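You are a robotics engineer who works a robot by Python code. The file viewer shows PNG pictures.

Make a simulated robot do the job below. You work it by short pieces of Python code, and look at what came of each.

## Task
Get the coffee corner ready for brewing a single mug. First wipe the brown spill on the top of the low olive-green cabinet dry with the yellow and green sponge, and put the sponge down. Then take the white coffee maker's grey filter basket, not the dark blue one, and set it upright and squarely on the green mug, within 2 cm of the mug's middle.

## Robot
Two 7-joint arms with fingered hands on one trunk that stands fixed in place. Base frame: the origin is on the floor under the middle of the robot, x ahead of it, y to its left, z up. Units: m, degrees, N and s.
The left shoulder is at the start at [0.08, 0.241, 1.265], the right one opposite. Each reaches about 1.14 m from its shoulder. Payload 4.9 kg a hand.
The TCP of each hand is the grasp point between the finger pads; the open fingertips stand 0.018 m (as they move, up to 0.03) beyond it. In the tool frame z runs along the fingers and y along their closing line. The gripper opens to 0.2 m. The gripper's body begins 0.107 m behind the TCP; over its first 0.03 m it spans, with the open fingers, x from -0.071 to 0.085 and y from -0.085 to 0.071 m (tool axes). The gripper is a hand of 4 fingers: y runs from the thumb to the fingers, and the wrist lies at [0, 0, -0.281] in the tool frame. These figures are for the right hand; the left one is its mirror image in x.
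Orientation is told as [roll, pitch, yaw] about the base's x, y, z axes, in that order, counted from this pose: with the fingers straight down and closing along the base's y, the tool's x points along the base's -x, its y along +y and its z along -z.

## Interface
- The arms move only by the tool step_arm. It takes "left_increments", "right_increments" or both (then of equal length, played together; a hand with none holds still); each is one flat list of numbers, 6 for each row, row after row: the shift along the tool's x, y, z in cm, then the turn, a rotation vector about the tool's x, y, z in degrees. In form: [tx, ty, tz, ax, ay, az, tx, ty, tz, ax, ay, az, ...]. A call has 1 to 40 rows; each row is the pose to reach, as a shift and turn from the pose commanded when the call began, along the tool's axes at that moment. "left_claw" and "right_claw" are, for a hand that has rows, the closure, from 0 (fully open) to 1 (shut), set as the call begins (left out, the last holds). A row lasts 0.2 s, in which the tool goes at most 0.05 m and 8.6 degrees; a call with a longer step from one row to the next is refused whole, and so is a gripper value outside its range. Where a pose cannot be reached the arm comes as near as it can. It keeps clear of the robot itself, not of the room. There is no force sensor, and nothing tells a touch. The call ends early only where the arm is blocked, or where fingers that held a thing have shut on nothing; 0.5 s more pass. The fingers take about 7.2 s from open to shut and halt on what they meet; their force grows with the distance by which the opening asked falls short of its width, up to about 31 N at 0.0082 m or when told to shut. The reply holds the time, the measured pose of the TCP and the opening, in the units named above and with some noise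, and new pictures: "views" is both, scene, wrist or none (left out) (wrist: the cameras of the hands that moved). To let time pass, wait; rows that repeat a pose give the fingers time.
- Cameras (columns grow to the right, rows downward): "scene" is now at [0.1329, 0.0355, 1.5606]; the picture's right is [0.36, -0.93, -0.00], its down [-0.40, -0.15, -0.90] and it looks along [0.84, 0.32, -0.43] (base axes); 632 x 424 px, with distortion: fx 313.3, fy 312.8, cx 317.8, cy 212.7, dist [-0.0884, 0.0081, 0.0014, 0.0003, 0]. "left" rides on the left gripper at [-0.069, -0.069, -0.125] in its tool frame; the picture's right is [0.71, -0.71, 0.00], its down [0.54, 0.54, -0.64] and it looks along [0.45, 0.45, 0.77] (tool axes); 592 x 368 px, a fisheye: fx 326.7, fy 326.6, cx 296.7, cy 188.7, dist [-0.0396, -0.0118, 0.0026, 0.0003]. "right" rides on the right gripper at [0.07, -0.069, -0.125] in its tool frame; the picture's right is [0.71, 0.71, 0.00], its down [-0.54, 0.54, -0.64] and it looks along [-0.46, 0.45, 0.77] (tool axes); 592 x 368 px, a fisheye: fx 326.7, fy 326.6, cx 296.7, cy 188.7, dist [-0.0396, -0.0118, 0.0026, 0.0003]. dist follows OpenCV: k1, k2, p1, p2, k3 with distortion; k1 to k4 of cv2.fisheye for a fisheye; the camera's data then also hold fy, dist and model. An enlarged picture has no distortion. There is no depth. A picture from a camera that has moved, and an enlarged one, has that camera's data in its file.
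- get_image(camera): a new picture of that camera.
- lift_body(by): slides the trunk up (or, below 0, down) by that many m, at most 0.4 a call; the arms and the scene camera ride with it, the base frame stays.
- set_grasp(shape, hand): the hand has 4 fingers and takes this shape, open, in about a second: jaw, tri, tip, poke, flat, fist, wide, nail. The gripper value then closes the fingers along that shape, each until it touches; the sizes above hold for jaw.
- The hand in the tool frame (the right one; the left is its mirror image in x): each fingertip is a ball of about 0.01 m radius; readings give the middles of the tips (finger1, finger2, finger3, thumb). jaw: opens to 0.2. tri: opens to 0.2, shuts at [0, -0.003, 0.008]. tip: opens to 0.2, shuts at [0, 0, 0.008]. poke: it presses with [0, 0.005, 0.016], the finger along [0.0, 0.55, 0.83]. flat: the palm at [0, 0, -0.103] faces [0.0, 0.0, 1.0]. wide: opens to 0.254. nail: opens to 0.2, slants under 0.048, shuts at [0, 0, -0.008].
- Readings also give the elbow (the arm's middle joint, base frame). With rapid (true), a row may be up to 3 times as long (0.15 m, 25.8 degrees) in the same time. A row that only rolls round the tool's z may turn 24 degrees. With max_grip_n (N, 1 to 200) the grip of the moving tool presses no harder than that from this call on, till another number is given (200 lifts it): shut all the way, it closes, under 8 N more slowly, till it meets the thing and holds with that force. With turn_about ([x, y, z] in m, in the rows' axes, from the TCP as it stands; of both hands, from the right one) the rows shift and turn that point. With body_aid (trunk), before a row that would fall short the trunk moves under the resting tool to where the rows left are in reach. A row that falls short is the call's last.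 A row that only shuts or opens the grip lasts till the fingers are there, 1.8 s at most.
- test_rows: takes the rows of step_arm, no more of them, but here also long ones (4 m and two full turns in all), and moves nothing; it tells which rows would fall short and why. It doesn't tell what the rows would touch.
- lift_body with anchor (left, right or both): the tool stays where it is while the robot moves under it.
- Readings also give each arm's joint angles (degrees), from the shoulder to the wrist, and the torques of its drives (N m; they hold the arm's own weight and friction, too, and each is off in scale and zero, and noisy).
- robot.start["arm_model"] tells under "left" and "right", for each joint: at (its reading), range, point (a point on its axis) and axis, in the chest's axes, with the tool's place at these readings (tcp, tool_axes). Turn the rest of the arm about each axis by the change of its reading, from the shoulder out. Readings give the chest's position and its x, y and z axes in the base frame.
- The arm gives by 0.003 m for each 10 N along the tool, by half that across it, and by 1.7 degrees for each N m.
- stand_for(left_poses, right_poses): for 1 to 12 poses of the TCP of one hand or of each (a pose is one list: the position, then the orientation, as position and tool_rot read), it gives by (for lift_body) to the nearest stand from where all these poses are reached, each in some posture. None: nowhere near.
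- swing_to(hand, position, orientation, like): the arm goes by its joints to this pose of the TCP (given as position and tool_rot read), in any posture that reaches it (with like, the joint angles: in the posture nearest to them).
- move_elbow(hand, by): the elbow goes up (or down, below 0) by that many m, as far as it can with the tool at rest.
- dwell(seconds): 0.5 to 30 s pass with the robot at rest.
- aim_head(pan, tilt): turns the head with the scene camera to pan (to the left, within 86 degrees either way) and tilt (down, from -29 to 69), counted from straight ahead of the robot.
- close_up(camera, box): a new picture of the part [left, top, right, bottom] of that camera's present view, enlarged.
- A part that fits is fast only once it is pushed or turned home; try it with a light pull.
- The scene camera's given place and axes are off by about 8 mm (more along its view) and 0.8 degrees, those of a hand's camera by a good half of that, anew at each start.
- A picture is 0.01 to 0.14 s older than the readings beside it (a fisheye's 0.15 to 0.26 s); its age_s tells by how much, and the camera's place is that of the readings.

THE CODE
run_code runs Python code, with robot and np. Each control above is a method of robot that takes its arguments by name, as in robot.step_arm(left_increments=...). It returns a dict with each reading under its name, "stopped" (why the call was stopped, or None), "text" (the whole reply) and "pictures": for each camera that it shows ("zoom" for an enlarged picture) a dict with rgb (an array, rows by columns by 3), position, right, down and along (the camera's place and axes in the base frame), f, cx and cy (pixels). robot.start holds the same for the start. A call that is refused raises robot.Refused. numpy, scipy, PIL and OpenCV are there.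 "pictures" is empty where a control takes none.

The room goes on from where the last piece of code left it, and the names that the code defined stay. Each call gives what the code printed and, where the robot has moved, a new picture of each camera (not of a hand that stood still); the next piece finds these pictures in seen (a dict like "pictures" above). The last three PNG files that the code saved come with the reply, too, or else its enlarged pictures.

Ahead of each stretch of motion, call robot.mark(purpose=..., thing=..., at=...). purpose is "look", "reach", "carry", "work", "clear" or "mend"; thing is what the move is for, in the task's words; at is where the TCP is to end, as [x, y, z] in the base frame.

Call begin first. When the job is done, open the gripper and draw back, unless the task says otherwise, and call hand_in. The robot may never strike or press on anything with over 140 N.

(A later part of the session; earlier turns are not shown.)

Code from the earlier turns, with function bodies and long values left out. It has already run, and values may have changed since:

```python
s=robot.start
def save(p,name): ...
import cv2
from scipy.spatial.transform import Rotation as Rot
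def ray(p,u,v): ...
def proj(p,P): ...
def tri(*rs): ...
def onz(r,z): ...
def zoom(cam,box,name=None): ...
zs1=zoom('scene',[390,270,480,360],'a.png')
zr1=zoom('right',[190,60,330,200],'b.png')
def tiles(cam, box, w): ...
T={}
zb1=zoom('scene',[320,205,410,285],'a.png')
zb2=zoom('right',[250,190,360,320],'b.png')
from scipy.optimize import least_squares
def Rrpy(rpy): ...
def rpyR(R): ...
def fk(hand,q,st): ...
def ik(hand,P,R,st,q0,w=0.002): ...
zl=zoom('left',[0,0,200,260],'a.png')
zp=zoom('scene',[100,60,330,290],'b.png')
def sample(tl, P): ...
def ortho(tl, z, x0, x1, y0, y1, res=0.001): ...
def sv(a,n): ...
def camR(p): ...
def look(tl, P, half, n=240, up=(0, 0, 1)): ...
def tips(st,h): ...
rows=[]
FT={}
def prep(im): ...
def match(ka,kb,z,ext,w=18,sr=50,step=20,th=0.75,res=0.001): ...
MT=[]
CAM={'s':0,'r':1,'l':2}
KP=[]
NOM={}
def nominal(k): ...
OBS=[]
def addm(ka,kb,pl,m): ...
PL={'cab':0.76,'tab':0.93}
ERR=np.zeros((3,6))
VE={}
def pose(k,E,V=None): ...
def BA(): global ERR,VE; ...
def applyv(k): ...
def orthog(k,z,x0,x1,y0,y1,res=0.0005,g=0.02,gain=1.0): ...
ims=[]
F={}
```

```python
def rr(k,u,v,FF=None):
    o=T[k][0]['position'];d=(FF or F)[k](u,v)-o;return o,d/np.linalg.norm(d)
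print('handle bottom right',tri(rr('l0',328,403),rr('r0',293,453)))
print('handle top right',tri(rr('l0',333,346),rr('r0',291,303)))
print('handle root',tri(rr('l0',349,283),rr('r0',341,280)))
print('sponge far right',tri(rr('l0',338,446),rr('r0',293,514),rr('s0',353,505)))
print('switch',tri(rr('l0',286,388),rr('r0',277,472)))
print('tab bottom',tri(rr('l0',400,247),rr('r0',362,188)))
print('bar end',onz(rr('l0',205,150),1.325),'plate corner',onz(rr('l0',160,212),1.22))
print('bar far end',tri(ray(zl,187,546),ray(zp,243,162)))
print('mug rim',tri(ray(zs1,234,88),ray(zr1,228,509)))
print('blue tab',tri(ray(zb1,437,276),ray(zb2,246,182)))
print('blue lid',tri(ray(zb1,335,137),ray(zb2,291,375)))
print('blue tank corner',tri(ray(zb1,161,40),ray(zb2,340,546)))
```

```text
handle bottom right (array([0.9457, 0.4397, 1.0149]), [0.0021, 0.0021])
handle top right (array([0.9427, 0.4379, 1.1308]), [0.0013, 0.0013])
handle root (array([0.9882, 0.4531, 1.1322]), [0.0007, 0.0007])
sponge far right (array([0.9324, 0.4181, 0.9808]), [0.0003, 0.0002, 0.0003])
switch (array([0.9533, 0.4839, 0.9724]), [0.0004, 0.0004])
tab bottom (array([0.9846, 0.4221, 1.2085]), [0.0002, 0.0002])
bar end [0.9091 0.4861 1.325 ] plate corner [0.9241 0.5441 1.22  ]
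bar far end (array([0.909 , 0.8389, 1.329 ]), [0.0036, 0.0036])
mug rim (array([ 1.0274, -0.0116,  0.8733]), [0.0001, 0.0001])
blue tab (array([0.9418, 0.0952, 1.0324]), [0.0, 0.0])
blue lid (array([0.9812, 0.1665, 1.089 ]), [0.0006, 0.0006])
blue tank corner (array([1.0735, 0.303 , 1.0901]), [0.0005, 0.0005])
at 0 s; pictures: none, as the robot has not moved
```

```python
def circ_from_tangents(rays,sides):
    # vertical cylinder from silhouette rays; side +1: left edge in picture
    A=[];b=[]
    for (o,d),sg in zip(rays,sides):
        n=np.array([-d[1],d[0]]);n/=np.linalg.norm(n)
        A.append([n[0],n[1],sg]);b.append(n@o[:2])
    x=np.linalg.lstsq(np.array(A),np.array(b),rcond=None)[0];return x,np.array(A)@x-b
print('collar',circ_from_tangents([rr('r0',312,267),rr('r0',473,270),rr('l0',275,232),rr('l0',432,250)],[1,-1,1,-1]))
def lookproj(k,P0,half,n,P,up=(0,0,1)):
    o=T[k][0]['position'];P0=np.array(P0,float);D=np.linalg.norm(P0-o);d=(P0-o)/D
    r=np.cross(d,up);r/=np.linalg.norm(r);dn=np.cross(d,r);Q=np.atleast_2d(P)-o
    return np.stack([Q@r/(Q@d),Q@dn/(Q@d)],1)*D/half*n/2+n/2
def ring(c,r,z,n=48):
    a=np.linspace(0,2*np.pi,n,endpoint=False);return np.stack([c[0]+r*np.cos(a),c[1]+r*np.sin(a),np.full(n,z)],1)
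def views(ks,P0,half,n=600,pts=None,gain=1.0):
    ims=[]
    for k in ks:
        im,F[k]=look(T[k],P0,half,n);im=(255*(im/255.)**(1/gain)).astype(np.uint8)
        if pts is not None:
            for u,v in lookproj(k,P0,half,n,pts): cv2.circle(im,(int(round(u)),int(round(v))),1,(255,0,0),-1)
        ims.append(im)
    return np.hstack(ims)
c=(1.04,0.478)
sv(views(['l0','r0','s0'],[1.0,0.48,1.11],0.19,600,np.vstack([ring(c,0.085,0.95),ring(c,0.068,1.03),ring(c,0.064,1.09),ring(c,0.06,1.135),ring(c,0.056,1.17),ring(c,0.065,1.26)])),'a.png')
sv(views(['l0','r0','s0'],[0.85,-0.1,0.7],0.16,600,gain=1.5),'b.png')
```

```text
collar (array([1.0449, 0.4802, 0.0586]), array([ 0.001 , -0.0006, -0.0009,  0.0006]))
at 0 s; pictures: a.png, b.png
```

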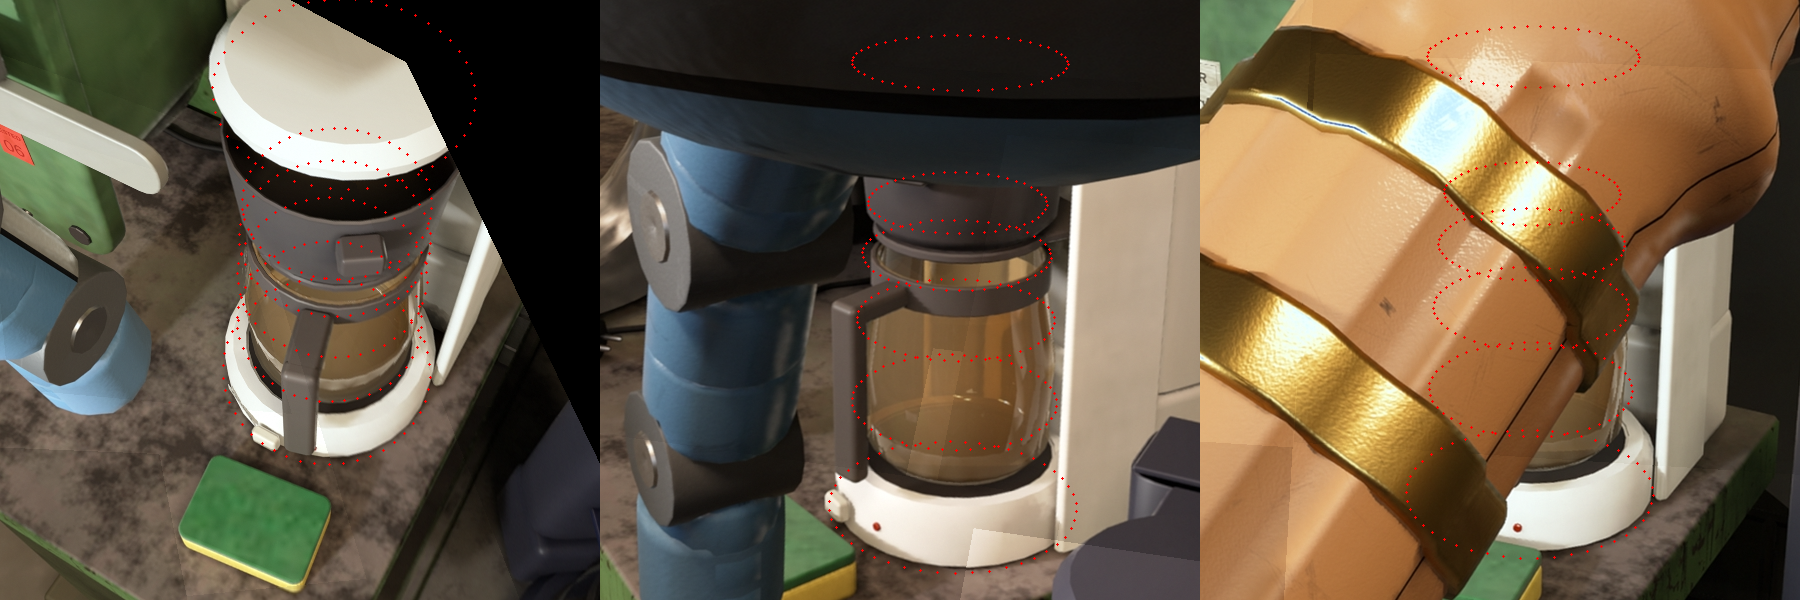

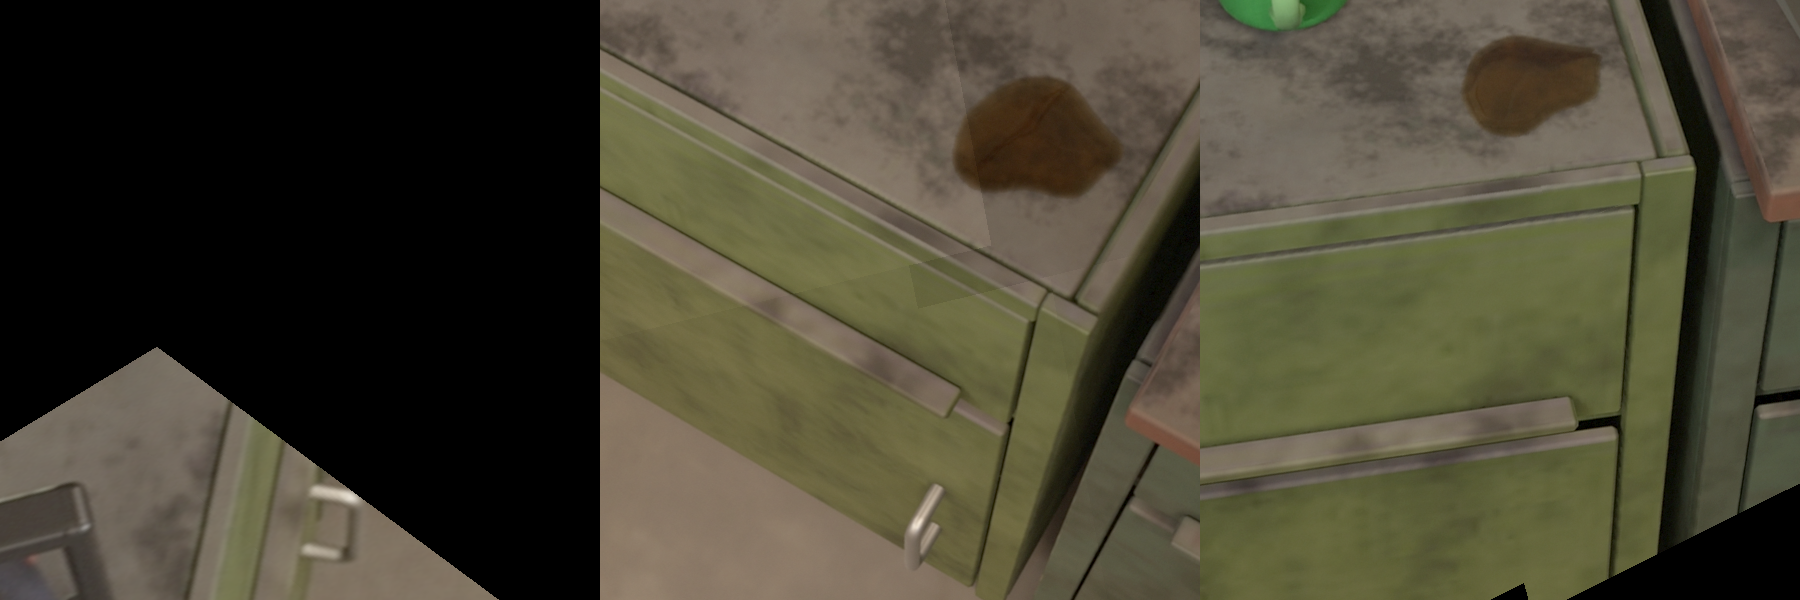

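```python
print('drawer handle',tri(rr('r0',346,415),rr('s0',377,424)))
robot.mark(purpose='reach',thing='yellow and green sponge',at=[0.885,0.475,0.968])
st=robot.set_grasp(shape='tip',hand='left')
print(st['text'])
Rg=Rrpy([0,-52,8])
for q0 in ([30,60,-40,80,30,-80,0],[40,50,-60,90,60,-80,0],[20,40,0,90,0,-90,0],[-20,80,60,80,-60,-80,0]):
    for P,R in (([0.76,0.47,1.03],Rg),([0.885,0.475,0.968],Rg),([0.92,-0.13,0.80],Rrpy([0,-52,-8]))):
        q,e,a=ik('left',np.array(P),R,st,q0);print(q.round(0),round(e,4),round(a,2),fk('left',q,st)[2][3])
    print()
```

```text
drawer handle (array([ 0.8342, -0.1408,  0.6021]), [0.0007, 0.0007])
time_s: 0.9
left_position: [0.6995, 0.4173, 1.425]
left_tool_rot: [0.0, 0.1, 0.0]
left_grip_width: 0.1997
left_shape: tip
left_fingertips: [[-0.14, 0.0005, -0.0073], [0.0004, 0.1106, 0.008], [0.1403, 0.0003, -0.0081], [-0.0002, -0.1104, 0.008]]
left_joint angles: [-20.7, 122.9, 75.7, 63.7, -115.7, -115.1, 37.0]
left_joint torques: [0.33, 27.72, -10.87, -2.51, 0.12, -0.02, 0.0]
left_elbow: [0.4377, 0.1502, 1.5166]
right_position: [0.6504, -0.1919, 1.3645]
right_tool_rot: [0.0, 0.1, 0.1]
right_grip_width: 0.1998
right_shape: jaw
right_fingertips: [[0.1091, -0.0003, 0.0079], [-0.0004, 0.1085, 0.0086], [-0.1089, 0.0006, 0.0085], [-0.0001, -0.1105, 0.0083]]
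right_joint angles: [40.6, 113.1, -63.9, 86.5, 113.8, -115.2, -33.3]
right_joint torques: [-1.83, 26.95, 15.33, -5.25, -0.26, -0.21, -0.01]
right_elbow: [0.4097, -0.4759, 1.4571]
trunk travel left (down, up): [-0.283, 0.557]
chest position: [0.0061, -0.0008, 1.2655]
chest axes: [[1.0, 0.0, -0.0051], [0.0, 1.0, 0.0005], [0.0051, -0.0005, 1.0]]
head pan, tilt: [21.0, 25.3]
[ 33.  27. -11. 119.  15. -94.  86.] 0.0 0.0 [0.2851 0.3624 0.8853]
[ 27.  33. -11.  97.  12. -77.  86.] 0.0 0.0 [0.3297 0.3607 0.9124]
[-15.  38. -25.  66. -13. -56. 126.] 0.0 0.0 [0.3689 0.1467 0.9353]

[ 47.  29. -29. 119.  19. -92.  93.] 0.0 0.0 [0.2654 0.4109 0.8938]
[ 40.  36. -29.  97.  16. -75.  94.] 0.0 0.0 [0.3145 0.4111 0.9228]
[ -7.  41. -41.  66.  -8. -57. 134.] 0.0 0.0 [0.3916 0.1763 0.9491]

[  4.  28.  23. 119.   6. -96.  72.] 0.0 0.0 [0.3234 0.2749 0.89  ]
[  2.  34.  23.  97.   3. -79.  71.] 0.0 0.0 [0.3629 0.2686 0.9183]
[-33.  36.   7.  66. -22. -53. 113.] 0.0 0.0 [0.3321 0.0856 0.9283]

[-34.  81.  93. 119. -30. -82.   9.] 0.0 0.0 [0.4699 0.0305 1.1943]
[-28.  76.  93.  97. -28. -67.  18.] 0.0 0.0 [0.4821 0.0727 1.1588]
[-62.  72. 103.  66. -45. -24.  49.] 0.0 0.0 [ 0.3117 -0.1133  1.1158]
at 1 s; pictures: scene
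```

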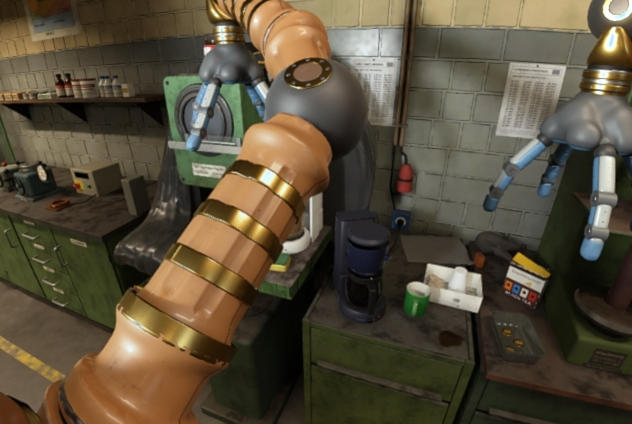

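```python
def hand_spheres(ft,hand='left'):
    S=[]
    for t in np.array(ft):
        r=np.hypot(t[0],t[1]);u=np.array([t[0]/r,t[1]/r,0]);b=u*0.058+[0,0,-0.11]
        L=np.linalg.norm(t-b);bul=np.sqrt(max(0.135**2-L**2,0))*0.4+0.003
        for a in np.linspace(0,1,12):
            S.append(np.r_[b+(t-b)*a+u*bul*4*a*(1-a),0.0115 if a>0.85 else 0.015])
    for a in np.linspace(0,2*np.pi,16,endpoint=False):
        for z in (-0.123,-0.145): S.append([0.052*np.cos(a),0.052*np.sin(a),z,0.021])
    S.append([0,0,-0.14,0.037]);S.append([-0.069 if hand=='left' else 0.069,-0.069,-0.13,0.025])
    for z in (-0.2,-0.24,-0.281): S.append([0,0,z,0.05])
    return np.array(S)
def sd_box(P,lo,hi):
    d=np.maximum(np.array(lo)-P,P-np.array(hi));return np.linalg.norm(np.maximum(d,0),axis=1)+np.minimum(d.max(1),0)
def sd_cyl(P,c,r,z0,z1):
    d=np.stack([np.hypot(P[:,0]-c[0],P[:,1]-c[1])-r,np.maximum(z0-P[:,2],P[:,2]-z1)],1);return np.linalg.norm(np.maximum(d,0),axis=1)+np.minimum(d.max(1),0)
WC=(1.045,0.480)
OB={'table':lambda P:sd_box(P,[0.808,0.36,0.89],[1.25,1.0,0.948]),
'pedestal':lambda P:sd_box(P,[0.83,0.40,0.0],[1.25,1.0,0.89]),
'wbase':lambda P:sd_cyl(P,WC,0.088,0.948,0.995),'wswitch':lambda P:sd_box(P,[0.946,0.47,0.962],[0.96,0.497,0.982]),
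'carafe':lambda P:sd_cyl(P,WC,0.063,0.99,1.155),'chandle':lambda P:np.minimum(sd_cyl(P,(0.946,0.449),0.013,1.012,1.137),sd_box(P,[0.945,0.44,1.115],[0.99,0.472,1.137])),
'whead':lambda P:sd_cyl(P,WC,0.07,1.155,1.30),
'press':lambda P:np.minimum(sd_box(P,[0.915,0.535,1.2],[1.3,0.82,1.55]),sd_box(P,[0.90,0.48,1.31],[0.915,0.85,1.345])),
'cab':lambda P:sd_box(P,[0.853,-0.203,0],[1.45,0.345,0.778]),
'blue':lambda P:np.minimum(np.minimum(sd_cyl(P,(0.981,0.1665),0.075,0.778,1.092),sd_cyl(P,(0.985,0.175),0.09,0.778,0.83)),sd_box(P,[1.03,0.15,0.778],[1.15,0.31,1.095])),
'bluehandle':lambda P:np.minimum(sd_cyl(P,(0.89,0.115),0.018,0.83,0.97),sd_cyl(P,(0.947,0.103),0.016,1.02,1.045)),
'mug':lambda P:np.minimum(sd_cyl(P,(1.0274,-0.0116),0.04,0.778,0.8733),sd_box(P,[0.955,-0.022,0.79],[1.0,-0.004,0.865])),
'caddy':lambda P:sd_box(P,[1.085,-0.23,0.778],[1.25,-0.028,0.85]),
'bench':lambda P:sd_box(P,[0.8,-1.2,0],[1.45,-0.225,0.80])}
def clear(P,R,ft,skip=(),n=3):
    S=hand_spheres(ft);W=S[:,:3]@R.T+P
    d={k:round(float((f(W)-S[:,3]).min()),4) for k,f in OB.items() if k not in skip}
    return sorted(d.items(),key=lambda a:a[1])[:n]
def ft_tip(w): return [[-0.14,0,-0.008],[0,w/2+0.01,0.008],[0.14,0,-0.008],[0,-w/2-0.01,0.008]]
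print('blue handle',onz(ray(zr1,533,480),0.85),tri(ray(zs1,22,196),ray(zr1,533,478)))
Rg=Rrpy([0,-51,10]);Ppre=np.array([0.78,0.46,1.03])
q0=np.array(st['left_joint angles']);q1,e,a=ik('left',Ppre,Rg,st,[25,30,-5,115,10,-92,80]);print(q1,e,a)
for a in np.linspace(0,1,11):
    P,R,J=fk('left',q0+(q1-q0)*a,st);print(P,rpyR(R).round(),J[3],clear(P,R,ft_tip(0.2),n=2))
for y in (0.459,0.47,0.478,0.485):
  for w in (0.16,0.097): print(y,w,clear(np.array([0.884,y,0.967])-Rg[:,2]*0.008,Rg,ft_tip(w),n=5))
```

```text
blue handle [0.8878 0.1192 0.85  ] (array([0.8898, 0.1218, 0.8443]), [0.0004, 0.0004])
[ 23.8016  28.3437  -4.0292 116.8435   9.1829 -94.3209  85.691 ] 3.636681488445303e-07 9.987358619963035e-05
[0.6901 0.4179 1.429 ] [ 0. -0.  0.] [0.4398 0.1476 1.5172] [('press', 0.12), ('whead', 0.1948)]
[0.7079 0.4757 1.3817] [ 2. -5. 12.] [0.4782 0.1645 1.458 ] [('press', 0.0662), ('whead', 0.1563)]
[0.719  0.5351 1.3456] [  4. -12.  22.] [0.5067 0.1881 1.394 ] [('press', 0.0552), ('whead', 0.165)]
[0.7262 0.5898 1.3197] [  7. -20.  29.] [0.5239 0.2163 1.3266] [('press', 0.0562), ('whead', 0.1793)]
[0.7332 0.6333 1.3007] [  9. -29.  33.] [0.5286 0.2468 1.2571] [('press', 0.0609), ('whead', 0.1714)]
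[0.7432 0.6601 1.2826] [ 12. -37.  33.] [0.5203 0.277  1.1871] [('press', 0.06), ('whead', 0.1675)]
[0.7577 0.6663 1.2583] [ 15. -44.  29.] [0.4991 0.3043 1.1184] [('press', 0.0485), ('whead', 0.1578)]
[0.7749 0.6498 1.2212] [ 17. -49.  23.] [0.4657 0.3263 1.0527] [('press', 0.033), ('whead', 0.1391)]
[0.7894 0.6097 1.1681] [ 16. -51.  16.] [0.4213 0.3406 0.9919] [('press', 0.0307), ('chandle', 0.0971)]
[0.7935 0.546  1.1014] [ 11. -52.  11.] [0.3681 0.3451 0.9376] [('press', 0.0313), ('chandle', 0.0853)]
[0.78 0.46 1.03] [  0. -51.  10.] [0.3083 0.3385 0.8917] [('chandle', 0.0648), ('table', 0.0659)]
0.459 0.16 [('chandle', -0.0073), ('table', 0.0075), ('carafe', 0.0123), ('pedestal', 0.0335), ('whead', 0.0555)]
0.459 0.097 [('chandle', -0.0073), ('table', 0.0075), ('carafe', 0.0123), ('pedestal', 0.0335), ('whead', 0.0555)]
0.47 0.16 [('chandle', 0.0035), ('table', 0.0075), ('carafe', 0.012), ('pedestal', 0.0335), ('whead', 0.0553)]
0.47 0.097 [('chandle', 0.0035), ('table', 0.0075), ('carafe', 0.012), ('pedestal', 0.0335), ('whead', 0.0553)]
0.478 0.16 [('table', 0.0075), ('chandle', 0.0114), ('carafe', 0.0127), ('pedestal', 0.0335), ('whead', 0.0554)]
0.478 0.097 [('table', 0.0075), ('chandle', 0.0114), ('carafe', 0.0127), ('pedestal', 0.0335), ('whead', 0.0554)]
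0.485 0.16 [('table', 0.0075), ('carafe', 0.0139), ('chandle', 0.0167), ('pedestal', 0.0335), ('whead', 0.0558)]
0.485 0.097 [('table', 0.0075), ('carafe', 0.0139), ('chandle', 0.0167), ('pedestal', 0.0335), ('wswitch', 0.0556)]
at 1 s; pictures: none, as the robot has not moved
```

```python
from scipy.spatial.transform import Slerp
CMD={'left':(np.array([0.6997,0.4171,1.425]),Rrpy([0,0.05,0])),'right':(np.array([0.6503,-0.1918,1.3644]),Rrpy([0,0.05,0.05]))}
def path(hand,wps,v=0.04,w=7.0,rnd=0.0,start=None,ease=True):
    # wps: list of (P,R[,speed]); returns list of poses, corners rounded
    P0,Rr=start or CMD[hand];Ps=[np.array(P0)]+[np.array(a[0],float) for a in wps];Rs=[Rr]+[a[1] for a in wps]
    t=[0]
    for i in range(1,len(Ps)):
        vv=wps[i-1][2] if len(wps[i-1])>2 else v
        t.append(t[-1]+max(np.linalg.norm(Ps[i]-Ps[i-1])/vv,np.degrees(Rot.from_matrix(Rs[i]@Rs[i-1].T).magnitude())/w,1e-3))
    t=np.array(t);sl=Slerp(t,Rot.from_matrix(np.array(Rs)));Ps=np.array(Ps)
    if ease and t[-1]>2:
        n=int(np.ceil(t[-1]+1.8));wt=np.ones(n);wt[0]=wt[-1]=0.35;wt[1]=wt[-2]=0.75
    else: wt=np.ones(int(np.ceil(t[-1])))
    ts=np.cumsum(wt)/wt.sum()*t[-1];out=[]
    for x in ts:
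        h=min(rnd,x,t[-1]-x);xs=np.clip(x+np.linspace(-h,h,9),0,t[-1])
        out.append((np.array([np.interp(xs,t,Ps[:,k]).mean() for k in range(3)]),sl(xs).mean().as_matrix()))
    return out
def rows(hand,poses):
    P0,Rr=CMD[hand];o=[]
    for P,R in poses: o+=list(Rr.T@(P-P0)*100)+list(np.degrees(Rot.from_matrix(Rr.T@R).as_rotvec()))
    return [float(x) for x in o]
def brief(r,hand='left'):
    print('t',r['time_s'],'stopped',r['stopped'])
    for k in ('position','tool_rot','grip_width','fingertips','joint angles','joint torques','elbow'): print(' ',k,r[hand+'_'+k])
    print('  chest',r['chest position'])
def go(hand,poses,claw=None,**kw):
    global st
    a={hand+'_increments':rows(hand,poses)}
    if claw is not None: a[hand+'_claw']=claw
    st=robot.step_arm(**a,**kw);brief(st,hand)
    if st['stopped']: print(st['text']);CMD[hand]=(np.array(st[hand+'_position']),Rrpy(st[hand+'_tool_rot']))
    else: CMD[hand]=poses[-1]
    print('  cmd',CMD[hand][0],rpyR(CMD[hand][1]))
    return st
def chk(poses,ft,skip=()):
    d={}
    for P,R in poses:
        for k,x in clear(P,R,ft,skip,n=20): d[k]=min(d.get(k,9),x)
    print(len(poses),'rows',sorted(d.items(),key=lambda a:a[1])[:5])
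Ppre=np.array([0.78,0.463,1.03])
ps=path('left',[(Ppre,Rg)]);chk(ps,ft_tip(0.2))
tr=robot.test_rows(left_increments=rows('left',ps));print(tr['text'])
```

```text
12 rows [('press', 0.0392), ('table', 0.0656), ('chandle', 0.0657), ('whead', 0.1001), ('carafe', 0.1092)]
every row is in reach
left fingertips at the last pose, as now bent (base frame): [[0.858, 0.477, 1.144], [0.764, 0.572, 1.025], [0.684, 0.447, 0.926], [0.802, 0.356, 1.025]]
at 1 s; pictures: scene
```

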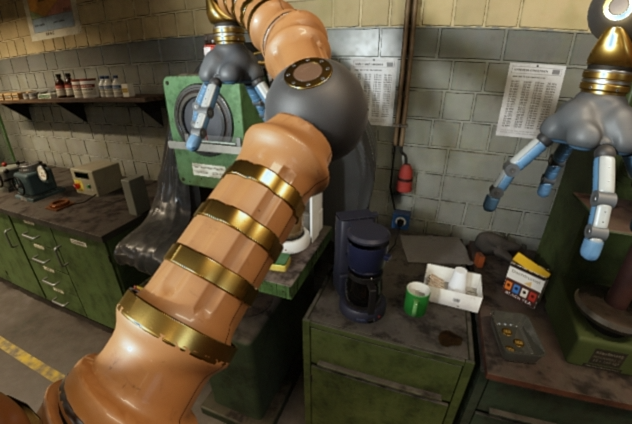

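```python
robot.mark(purpose='reach',thing='yellow and green sponge',at=[0.878,0.477,0.972])
go('left',ps,claw=0.2)
```

```text
t 3.9 stopped None
  position [0.7782, 0.4631, 1.0297]
  tool_rot [-0.1, -50.8, 10.1]
  grip_width 0.1591
  fingertips [[-0.146, -0.0001, -0.0137], [0.0001, 0.0892, 0.0084], [0.1461, 0.0, -0.0127], [0.0001, -0.0894, 0.0071]]
  joint angles [-33.7, 93.4, 99.6, 117.9, -36.3, -71.3, 2.2]
  joint torques [-0.46, 26.1, -15.96, 1.65, 1.69, -0.02, 0.02]
  elbow [0.4734, 0.0259, 1.2834]
  chest [0.007, -0.0008, 1.264]
  cmd [0.78  0.463 1.03 ] [  0. -51.  10.]
at 4 s; pictures: scene, left
```

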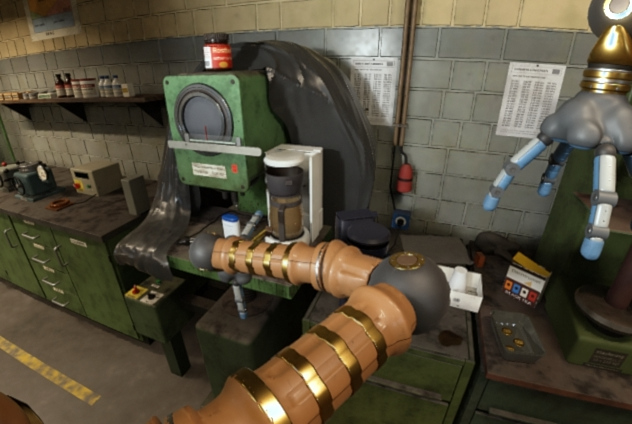

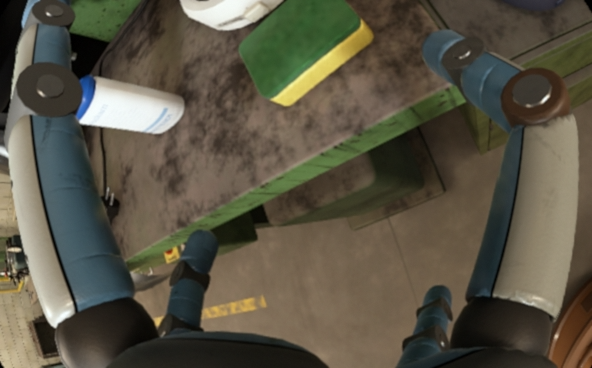

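```python
def newview(k,tl):
    T[k]=tl;NOM.pop(k,None);nominal(k);applyv(k)
newview('s1',[zoom('scene',b) for b in ([150,120,390,280],[245,140,335,200],[245,185,335,245],[200,195,290,255])])
newview('l1',[zoom('left',b) for b in ([60,0,300,240],[230,0,480,230],[220,0,390,120],[60,30,220,170],[100,0,400,12])])
for ka,kb in (('l1','l0'),('l1','r0'),('l1','s0')):
    m=match(ka,kb,PL['tab'],(0.83,1.05,0.38,0.8),sr=12,step=14)
    print(ka,kb,len(m),np.median([o[1]-o[0] for o in m],0) if m else None);addm(ka,kb,'tab',m)
BA()
sv(np.hstack([orthog('l1',0.980,0.78,1.12,0.35,0.65),orthog('l1',0.948,0.78,1.12,0.45,0.8)]),'a.png')
sv(np.hstack([views(['s1'],[1.04,0.48,1.2],0.12,700,gain=1.3),views(['s1'],[1.0,0.55,1.12],0.25,700,gain=1.3)]),'b.png')
```

```text
l1 l0 135 [ 0.0003 -0.0011  0.    ]
l1 r0 45 [ 0.0003 -0.0018  0.    ]
l1 s0 23 [0.0007 0.0006 0.    ]
s0 0.0011420615388830291
s0 0.0009200764103257663
s0 0.0009260447030686529
s0 0.001409988934694806
s0 0.0004007289023237582
r0 0.00034046498614233257
r0 0.0008367329530287278
r0 0.0008589117094563203
r0 0.001151121975207133
l0 0.0011532070323011158
l0 0.0006988865579655713
l0 0.001231981090159592
l0 0.0005469905232017107
s0 r0 cab 229 0.00032183715330969215
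s0 l0 cab 44 0.0003806096779316753
r0 l0 cab 34 0.0003534193892577611
s0 r0 tab 23 0.0005991759405817558
s0 l0 tab 29 0.00032725553143448245
r0 l0 tab 56 0.0005824616838360741
l1 l0 tab 135 0.00028864503849314403
l1 r0 tab 45 0.00032692991611976187
l1 s0 tab 23 0.0003846076446723596
[[ 5.566   2.7482 -5.307  -0.1006  1.0334  0.206 ]
 [ 0.7747  1.2459  7.7951 -0.2122  0.0983 -0.3332]
 [-2.3623  1.1822 -1.1645 -0.0081  0.0924 -0.0171]]
[[1.4365 1.0037 1.0163 0.0901 0.1146 0.0824]
 [0.9073 0.865  0.9644 0.0917 0.0909 0.0951]
 [0.6665 0.6583 0.8342 0.0834 0.0875 0.0899]]
{'cab': np.float64(0.7790930165636818), 'tab': np.float64(0.9489108306655822)} [0.0011 0.0008]
at 4 s; pictures: a.png, b.png
```

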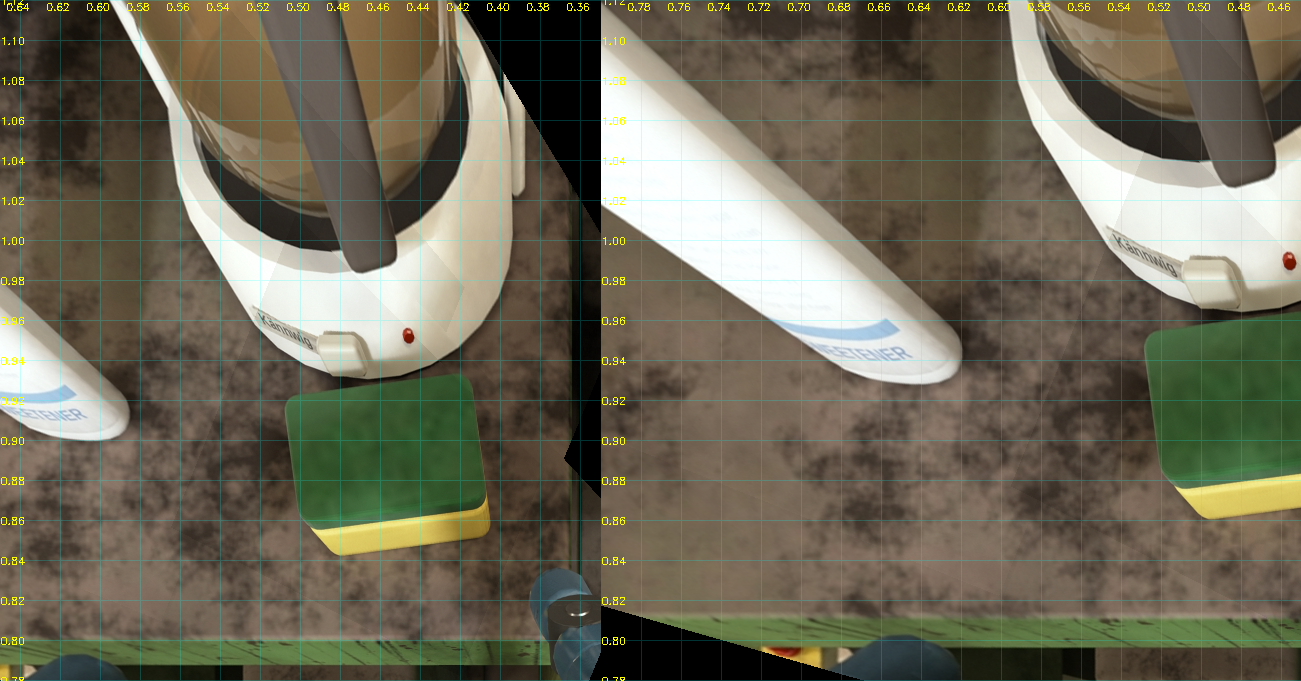

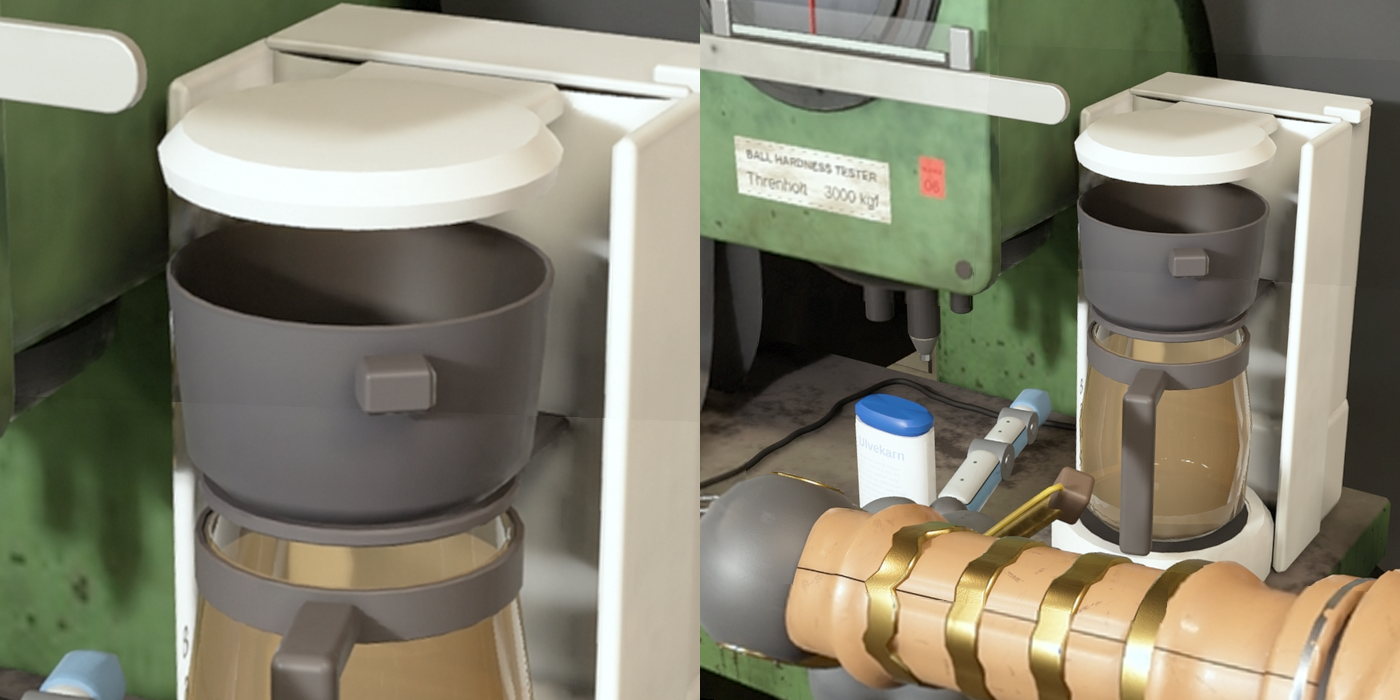

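```python
OB['bottle']=lambda P:sd_cyl(P,(0.945,0.647),0.029,0.948,1.08)
def ft_tip(w): return [[-0.146,0,-0.0135],[0,w/2+0.01,0.008],[0.146,0,-0.013],[0,-w/2-0.01,0.008]]
Pg=np.array([0.886,0.477,0.9675])-Rg[:,2]*0.008
ps=path('left',[(Pg,Rg)],v=0.025);chk(ps,ft_tip(0.16))
robot.mark(purpose='reach',thing='yellow and green sponge',at=list(map(float,Pg)))
go('left',ps)
newview('l2',[zoom('left',b) for b in ([140,20,460,340],[60,0,300,240],[300,20,540,260])])
newview('s2',[zoom('scene',b) for b in ([230,190,340,290],)])
newview('r2',[zoom('right',b) for b in ([330,240,440,350],)])
sv(np.hstack([views(['s2','r2'],[0.93,0.47,1.04],0.13,600,gain=1.3)]),'a.png')
```

```text
7 rows [('chandle', 0.0046), ('table', 0.008), ('carafe', 0.0111), ('pedestal', 0.0391), ('whead', 0.0481)]
t 6.3 stopped None
  position [0.8767, 0.4751, 0.9728]
  tool_rot [0.2, -51.1, 9.8]
  grip_width 0.1591
  fingertips [[-0.146, -0.0001, -0.0137], [0.0001, 0.0892, 0.0084], [0.1461, 0.0, -0.0127], [0.0001, -0.0894, 0.0071]]
  joint angles [-27.9, 89.2, 103.1, 99.7, -34.3, -60.6, 7.3]
  joint torques [-0.31, 29.03, -16.51, 2.38, 1.73, 0.14, -0.05]
  elbow [0.4907, 0.0675, 1.2478]
  chest [0.0058, -0.0024, 1.2617]
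  cmd [0.8799 0.4759 0.9725] [  0. -51.  10.]
at 6 s; pictures: scene, left, a.png
```

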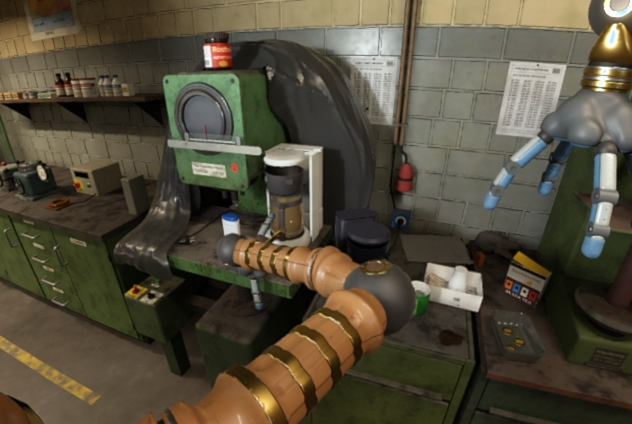

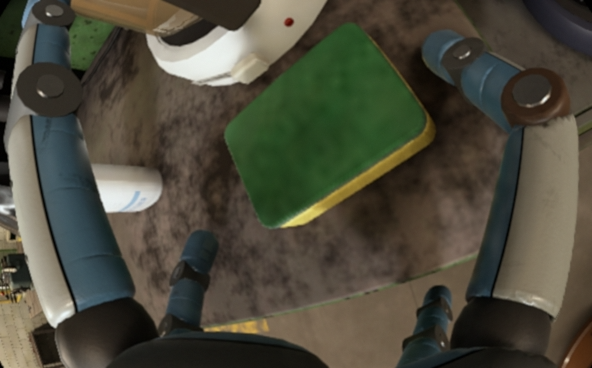

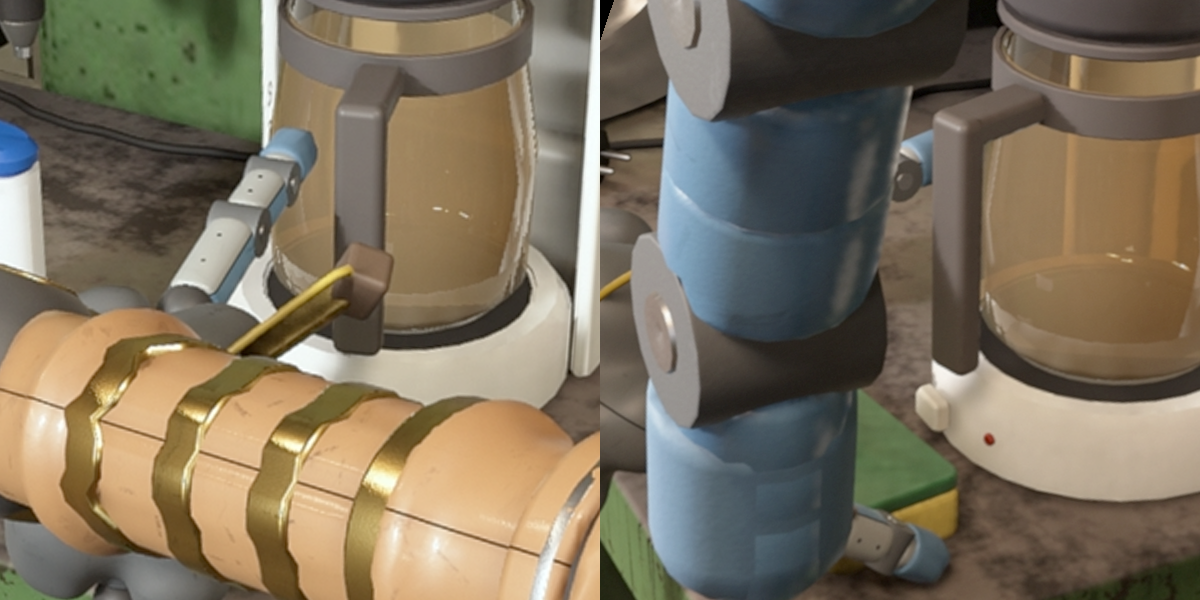

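```python
go('left',[CMD['left']]*2,claw=1.0,max_grip_n=18)
```

```text
t 10.8 stopped None
  position [0.8767, 0.475, 0.973]
  tool_rot [0.2, -51.1, 9.9]
  grip_width 0.0562
  fingertips [[-0.1254, 0.0007, 0.0017], [0.0004, 0.0264, 0.0036], [0.1249, 0.0005, 0.0019], [-0.0004, -0.0334, 0.0051]]
  joint angles [-27.9, 89.2, 103.1, 99.7, -34.3, -60.6, 7.3]
  joint torques [0.01, 29.39, -16.06, 2.23, 1.53, 0.18, -0.04]
  elbow [0.4907, 0.0675, 1.2478]
  chest [0.0057, -0.0025, 1.2617]
  cmd [0.8799 0.4759 0.9725] [  0. -51.  10.]
at 11 s; pictures: scene, left
```

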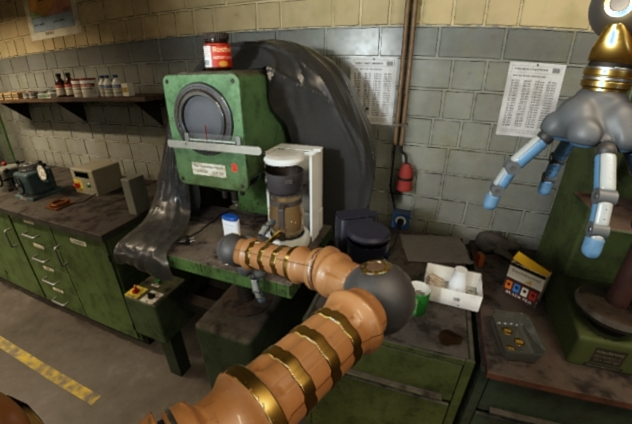

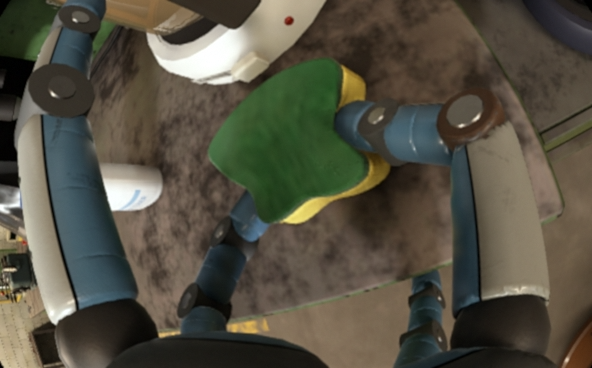

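```python
newview('l3',[zoom('left',b) for b in ([190,40,410,260],)])
newview('r3',[zoom('right',b) for b in ([350,230,430,310],)])
print(st['text'])
sv(np.hstack([views(['l3','r3'],[0.895,0.475,0.965],0.08,600,gain=1.5),orthog('l3',0.981,0.82,0.97,0.40,0.55,res=0.00025,gain=1.4)[:600]]),'a.png')
```

```text
time_s: 10.8
left_position: [0.8767, 0.475, 0.973]
left_tool_rot: [0.2, -51.1, 9.9]
left_grip_width: 0.0562
left_shape: tip
left_fingertips: [[-0.1254, 0.0007, 0.0017], [0.0004, 0.0264, 0.0036], [0.1249, 0.0005, 0.0019], [-0.0004, -0.0334, 0.0051]]
left_joint angles: [-27.9, 89.2, 103.1, 99.7, -34.3, -60.6, 7.3]
left_joint torques: [0.01, 29.39, -16.06, 2.23, 1.53, 0.18, -0.04]
left_elbow: [0.4907, 0.0675, 1.2478]
right_position: [0.65, -0.1921, 1.3643]
right_tool_rot: [0.0, 0.1, 0.1]
right_grip_width: 0.1998
right_shape: jaw
right_fingertips: [[0.1091, -0.0003, 0.0079], [-0.0004, 0.1085, 0.0086], [-0.1089, 0.0006, 0.0085], [-0.0001, -0.1105, 0.0083]]
right_joint angles: [40.6, 113.3, -63.8, 86.2, 113.9, -115.4, -33.4]
right_joint torques: [-1.15, 26.91, 15.42, -6.12, -0.16, -0.04, 0.01]
right_elbow: [0.4096, -0.4749, 1.4548]
left joints allow a turn about the tool's z of: [250.0, -210.0]
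trunk travel left (down, up): [-0.283, 0.557]
chest position: [0.0057, -0.0025, 1.2617]
chest axes: [[1.0, 0.0, -0.0052], [0.0, 1.0, 0.0007], [0.0052, -0.0007, 1.0]]
head pan, tilt: [21.0, 25.3]
at 11 s; pictures: a.png
```

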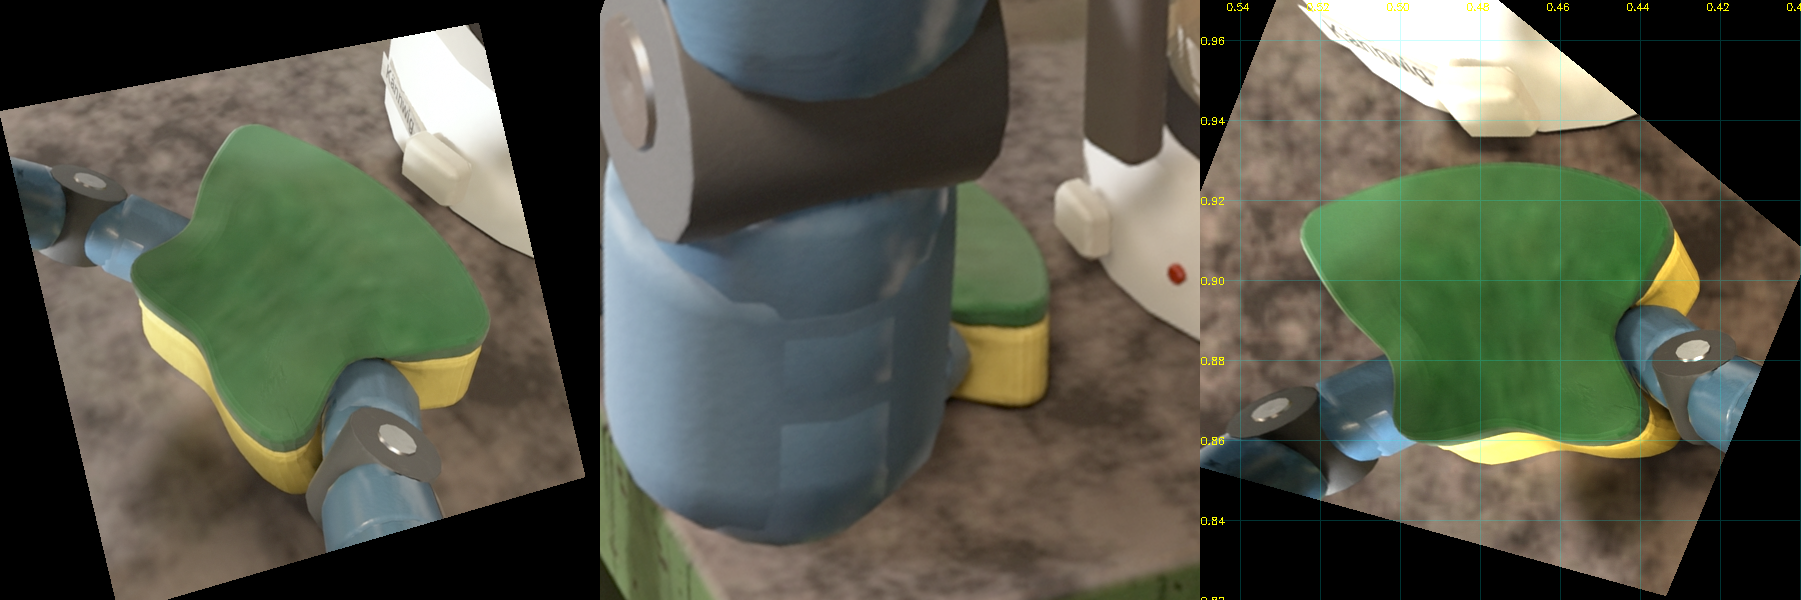

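```python
sv(views(['r0','s0'],[0.92,-0.27,0.8],0.16,700,gain=1.5),'a.png')
ft=st['left_fingertips']
Rw=Rrpy([0,-43,-6])
def pinch(x,y,z,R=Rw): return np.array([x,y,z])-R@np.array([0,-0.0035,0.0043])
print('pinch now',np.array(st['left_position'])+Rg@np.array([0,-0.0035,0.0043]))
Pc=CMD['left'][0]
wps=[(Pc+[-0.02,-0.002,0.022],Rg,0.02),([0.77,0.45,1.015],Rg),([0.745,0.28,0.99],Rrpy([0,-48,4])),([0.755,0.03,0.89],Rrpy([0,-45,-3])),(pinch(0.905,-0.085,0.835),Rw)]
ps=path('left',wps,v=0.045,rnd=1.2);chk(ps,ft)
for x,y in ((0.928,-0.085),(0.928,-0.17),(0.90,-0.17),(0.90,-0.085)): print(clear(pinch(x,y,0.795),Rw,ft,n=5))
print(robot.test_rows(left_increments=rows('left',ps+[(pinch(0.928,-0.085,0.795),Rw),(pinch(0.928,-0.175,0.795),Rw)]))['text'])
```

```text
pinch now [0.8806 0.4721 0.9703]
20 rows [('table', 0.0023), ('chandle', 0.0111), ('carafe', 0.0169), ('pedestal', 0.0192), ('cab', 0.0286)]
[('cab', 0.0052), ('mug', 0.0225), ('caddy', 0.063), ('bench', 0.0659), ('bluehandle', 0.0851)]
[('bench', -0.0038), ('cab', 0.0052), ('caddy', 0.063), ('mug', 0.0754), ('bluehandle', 0.1701)]
[('bench', -0.0038), ('cab', 0.0052), ('caddy', 0.089), ('mug', 0.0938), ('bluehandle', 0.1726)]
[('cab', 0.0052), ('mug', 0.0365), ('bench', 0.0659), ('caddy', 0.089), ('bluehandle', 0.0893)]
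every row is in reach
left fingertips at the last pose, as now bent (base frame): [[1.014, -0.181, 0.883], [0.928, -0.146, 0.796], [0.832, -0.162, 0.713], [0.922, -0.205, 0.795]]
at 11 s; pictures: scene, a.png
```

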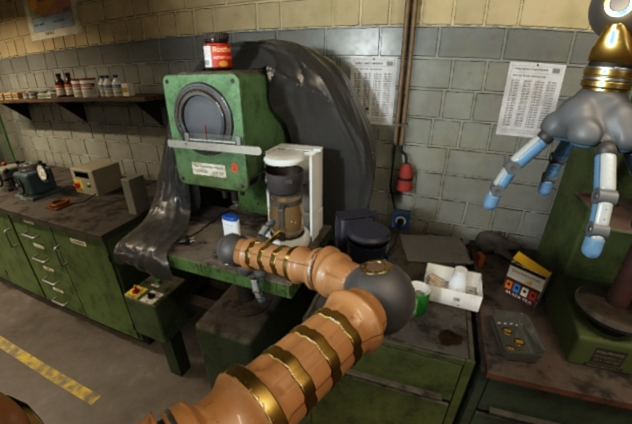

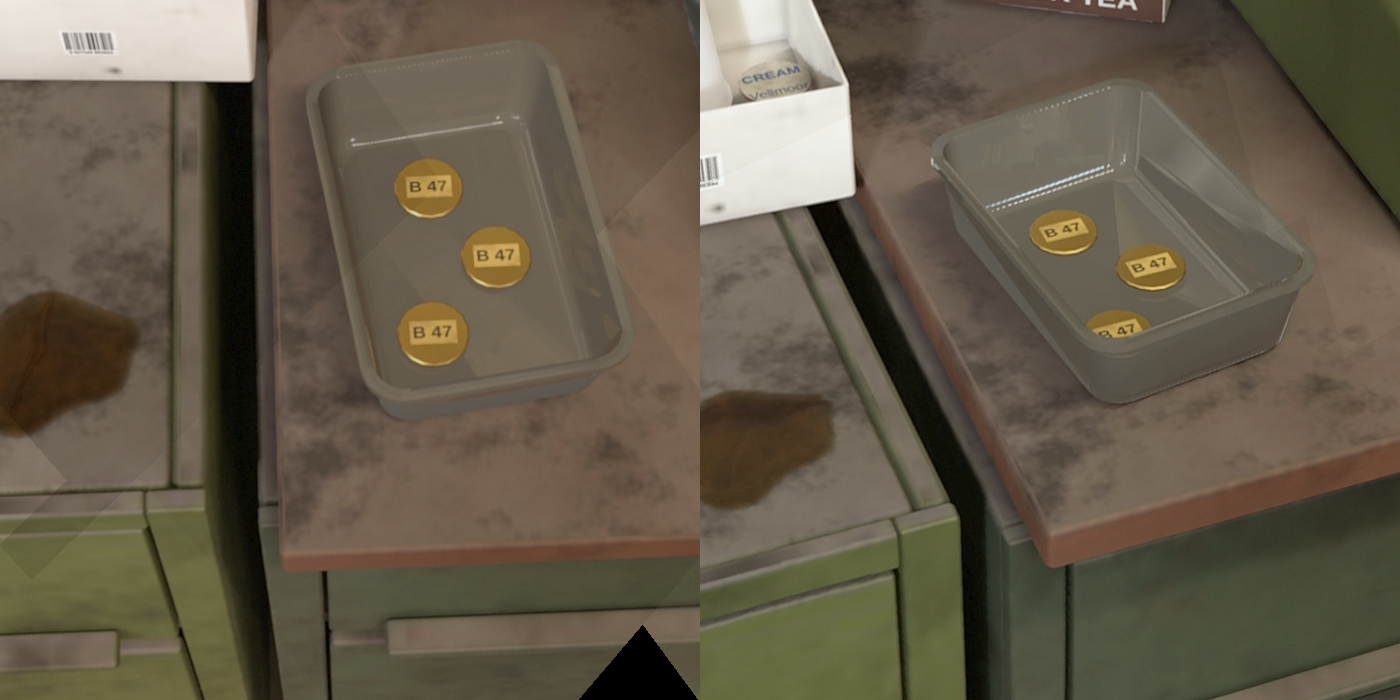

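```python
print('bench',tri(rr('r0',284,553),rr('s0',350,541)),'tray',tri(rr('r0',308,90),rr('s0',232,152)),tri(rr('r0',378,395),rr('s0',395,350)))
wps[0]=(Pc+[-0.025,-0.003,0.02],Rg,0.02)
wps[-1]=(pinch(0.915,-0.08,0.825),Rw)
ps=path('left',wps,v=0.045,rnd=1.2);chk(ps,ft)
robot.mark(purpose='carry',thing='yellow and green sponge',at=list(map(float,ps[-1][0])))
go('left',ps)
```

```text
bench (array([ 0.8336, -0.237 ,  0.7711]), [0.0005, 0.0005]) tray (array([ 1.0435, -0.2555,  0.8292]), [0.0002, 0.0002]) (array([ 0.8863, -0.2798,  0.8248]), [0.0012, 0.0012])
20 rows [('table', 0.0034), ('chandle', 0.0111), ('carafe', 0.0176), ('cab', 0.0186), ('pedestal', 0.02)]
t 15.9 stopped None
  position [0.9114, -0.0761, 0.8285]
  tool_rot [0.2, -43.1, -6.3]
  grip_width 0.0192
  fingertips [[-0.1146, -0.0003, 0.006], [-0.0008, 0.0079, 0.0028], [0.1145, 0.0003, 0.005], [0.0001, -0.0136, 0.0039]]
  joint angles [-55.0, 92.3, 125.2, 74.6, -59.8, -20.9, 32.9]
  joint torques [-0.53, 33.86, -13.1, -1.95, 0.61, 0.69, -0.05]
  elbow [0.3646, -0.1054, 1.2545]
  chest [0.0062, -0.002, 1.261]
  cmd [ 0.9124 -0.0762  0.8281] [ -0. -43.  -6.]
at 16 s; pictures: scene, left
```

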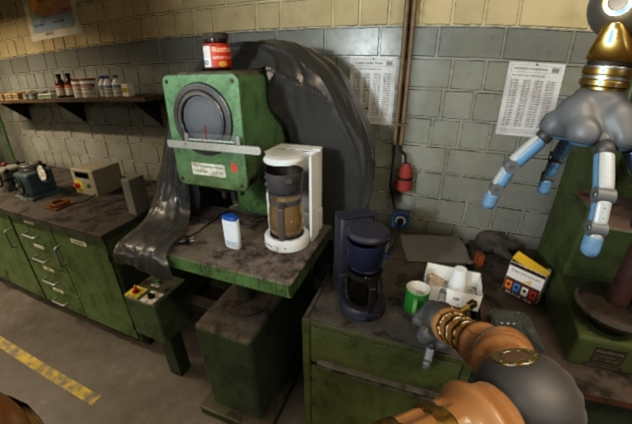

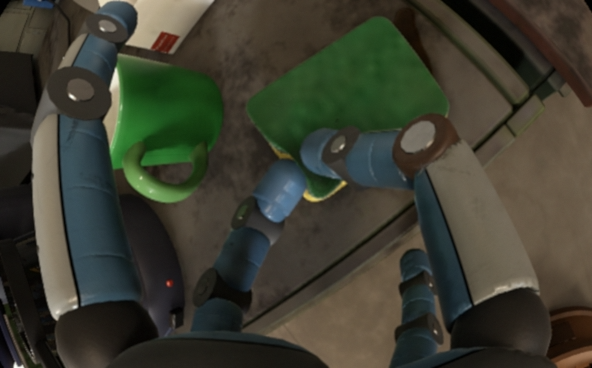

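```python
newview('l4',[zoom('left',b) for b in ([225,0,475,240],[80,10,290,220],[300,0,592,300],[150,130,450,368])])
newview('r4',[zoom('right',b) for b in ([190,60,300,170],)])
newview('s4',[zoom('scene',b) for b in ([390,275,490,375],[245,140,335,200],[245,185,335,245],[215,205,335,300],[320,205,410,265],[320,260,420,330])])
sv(np.hstack([views(['l4','r4'],[0.93,-0.11,0.81],0.09,750,gain=1.6)]),'a.png')
sv(np.hstack([views(['s4'],[0.93,-0.11,0.81],0.12,600,gain=1.6)]),'b.png')
r=robot.get_image(camera='left');print(r['text'])
```

```text
taken
at 16 s; pictures: a.png, b.png
```

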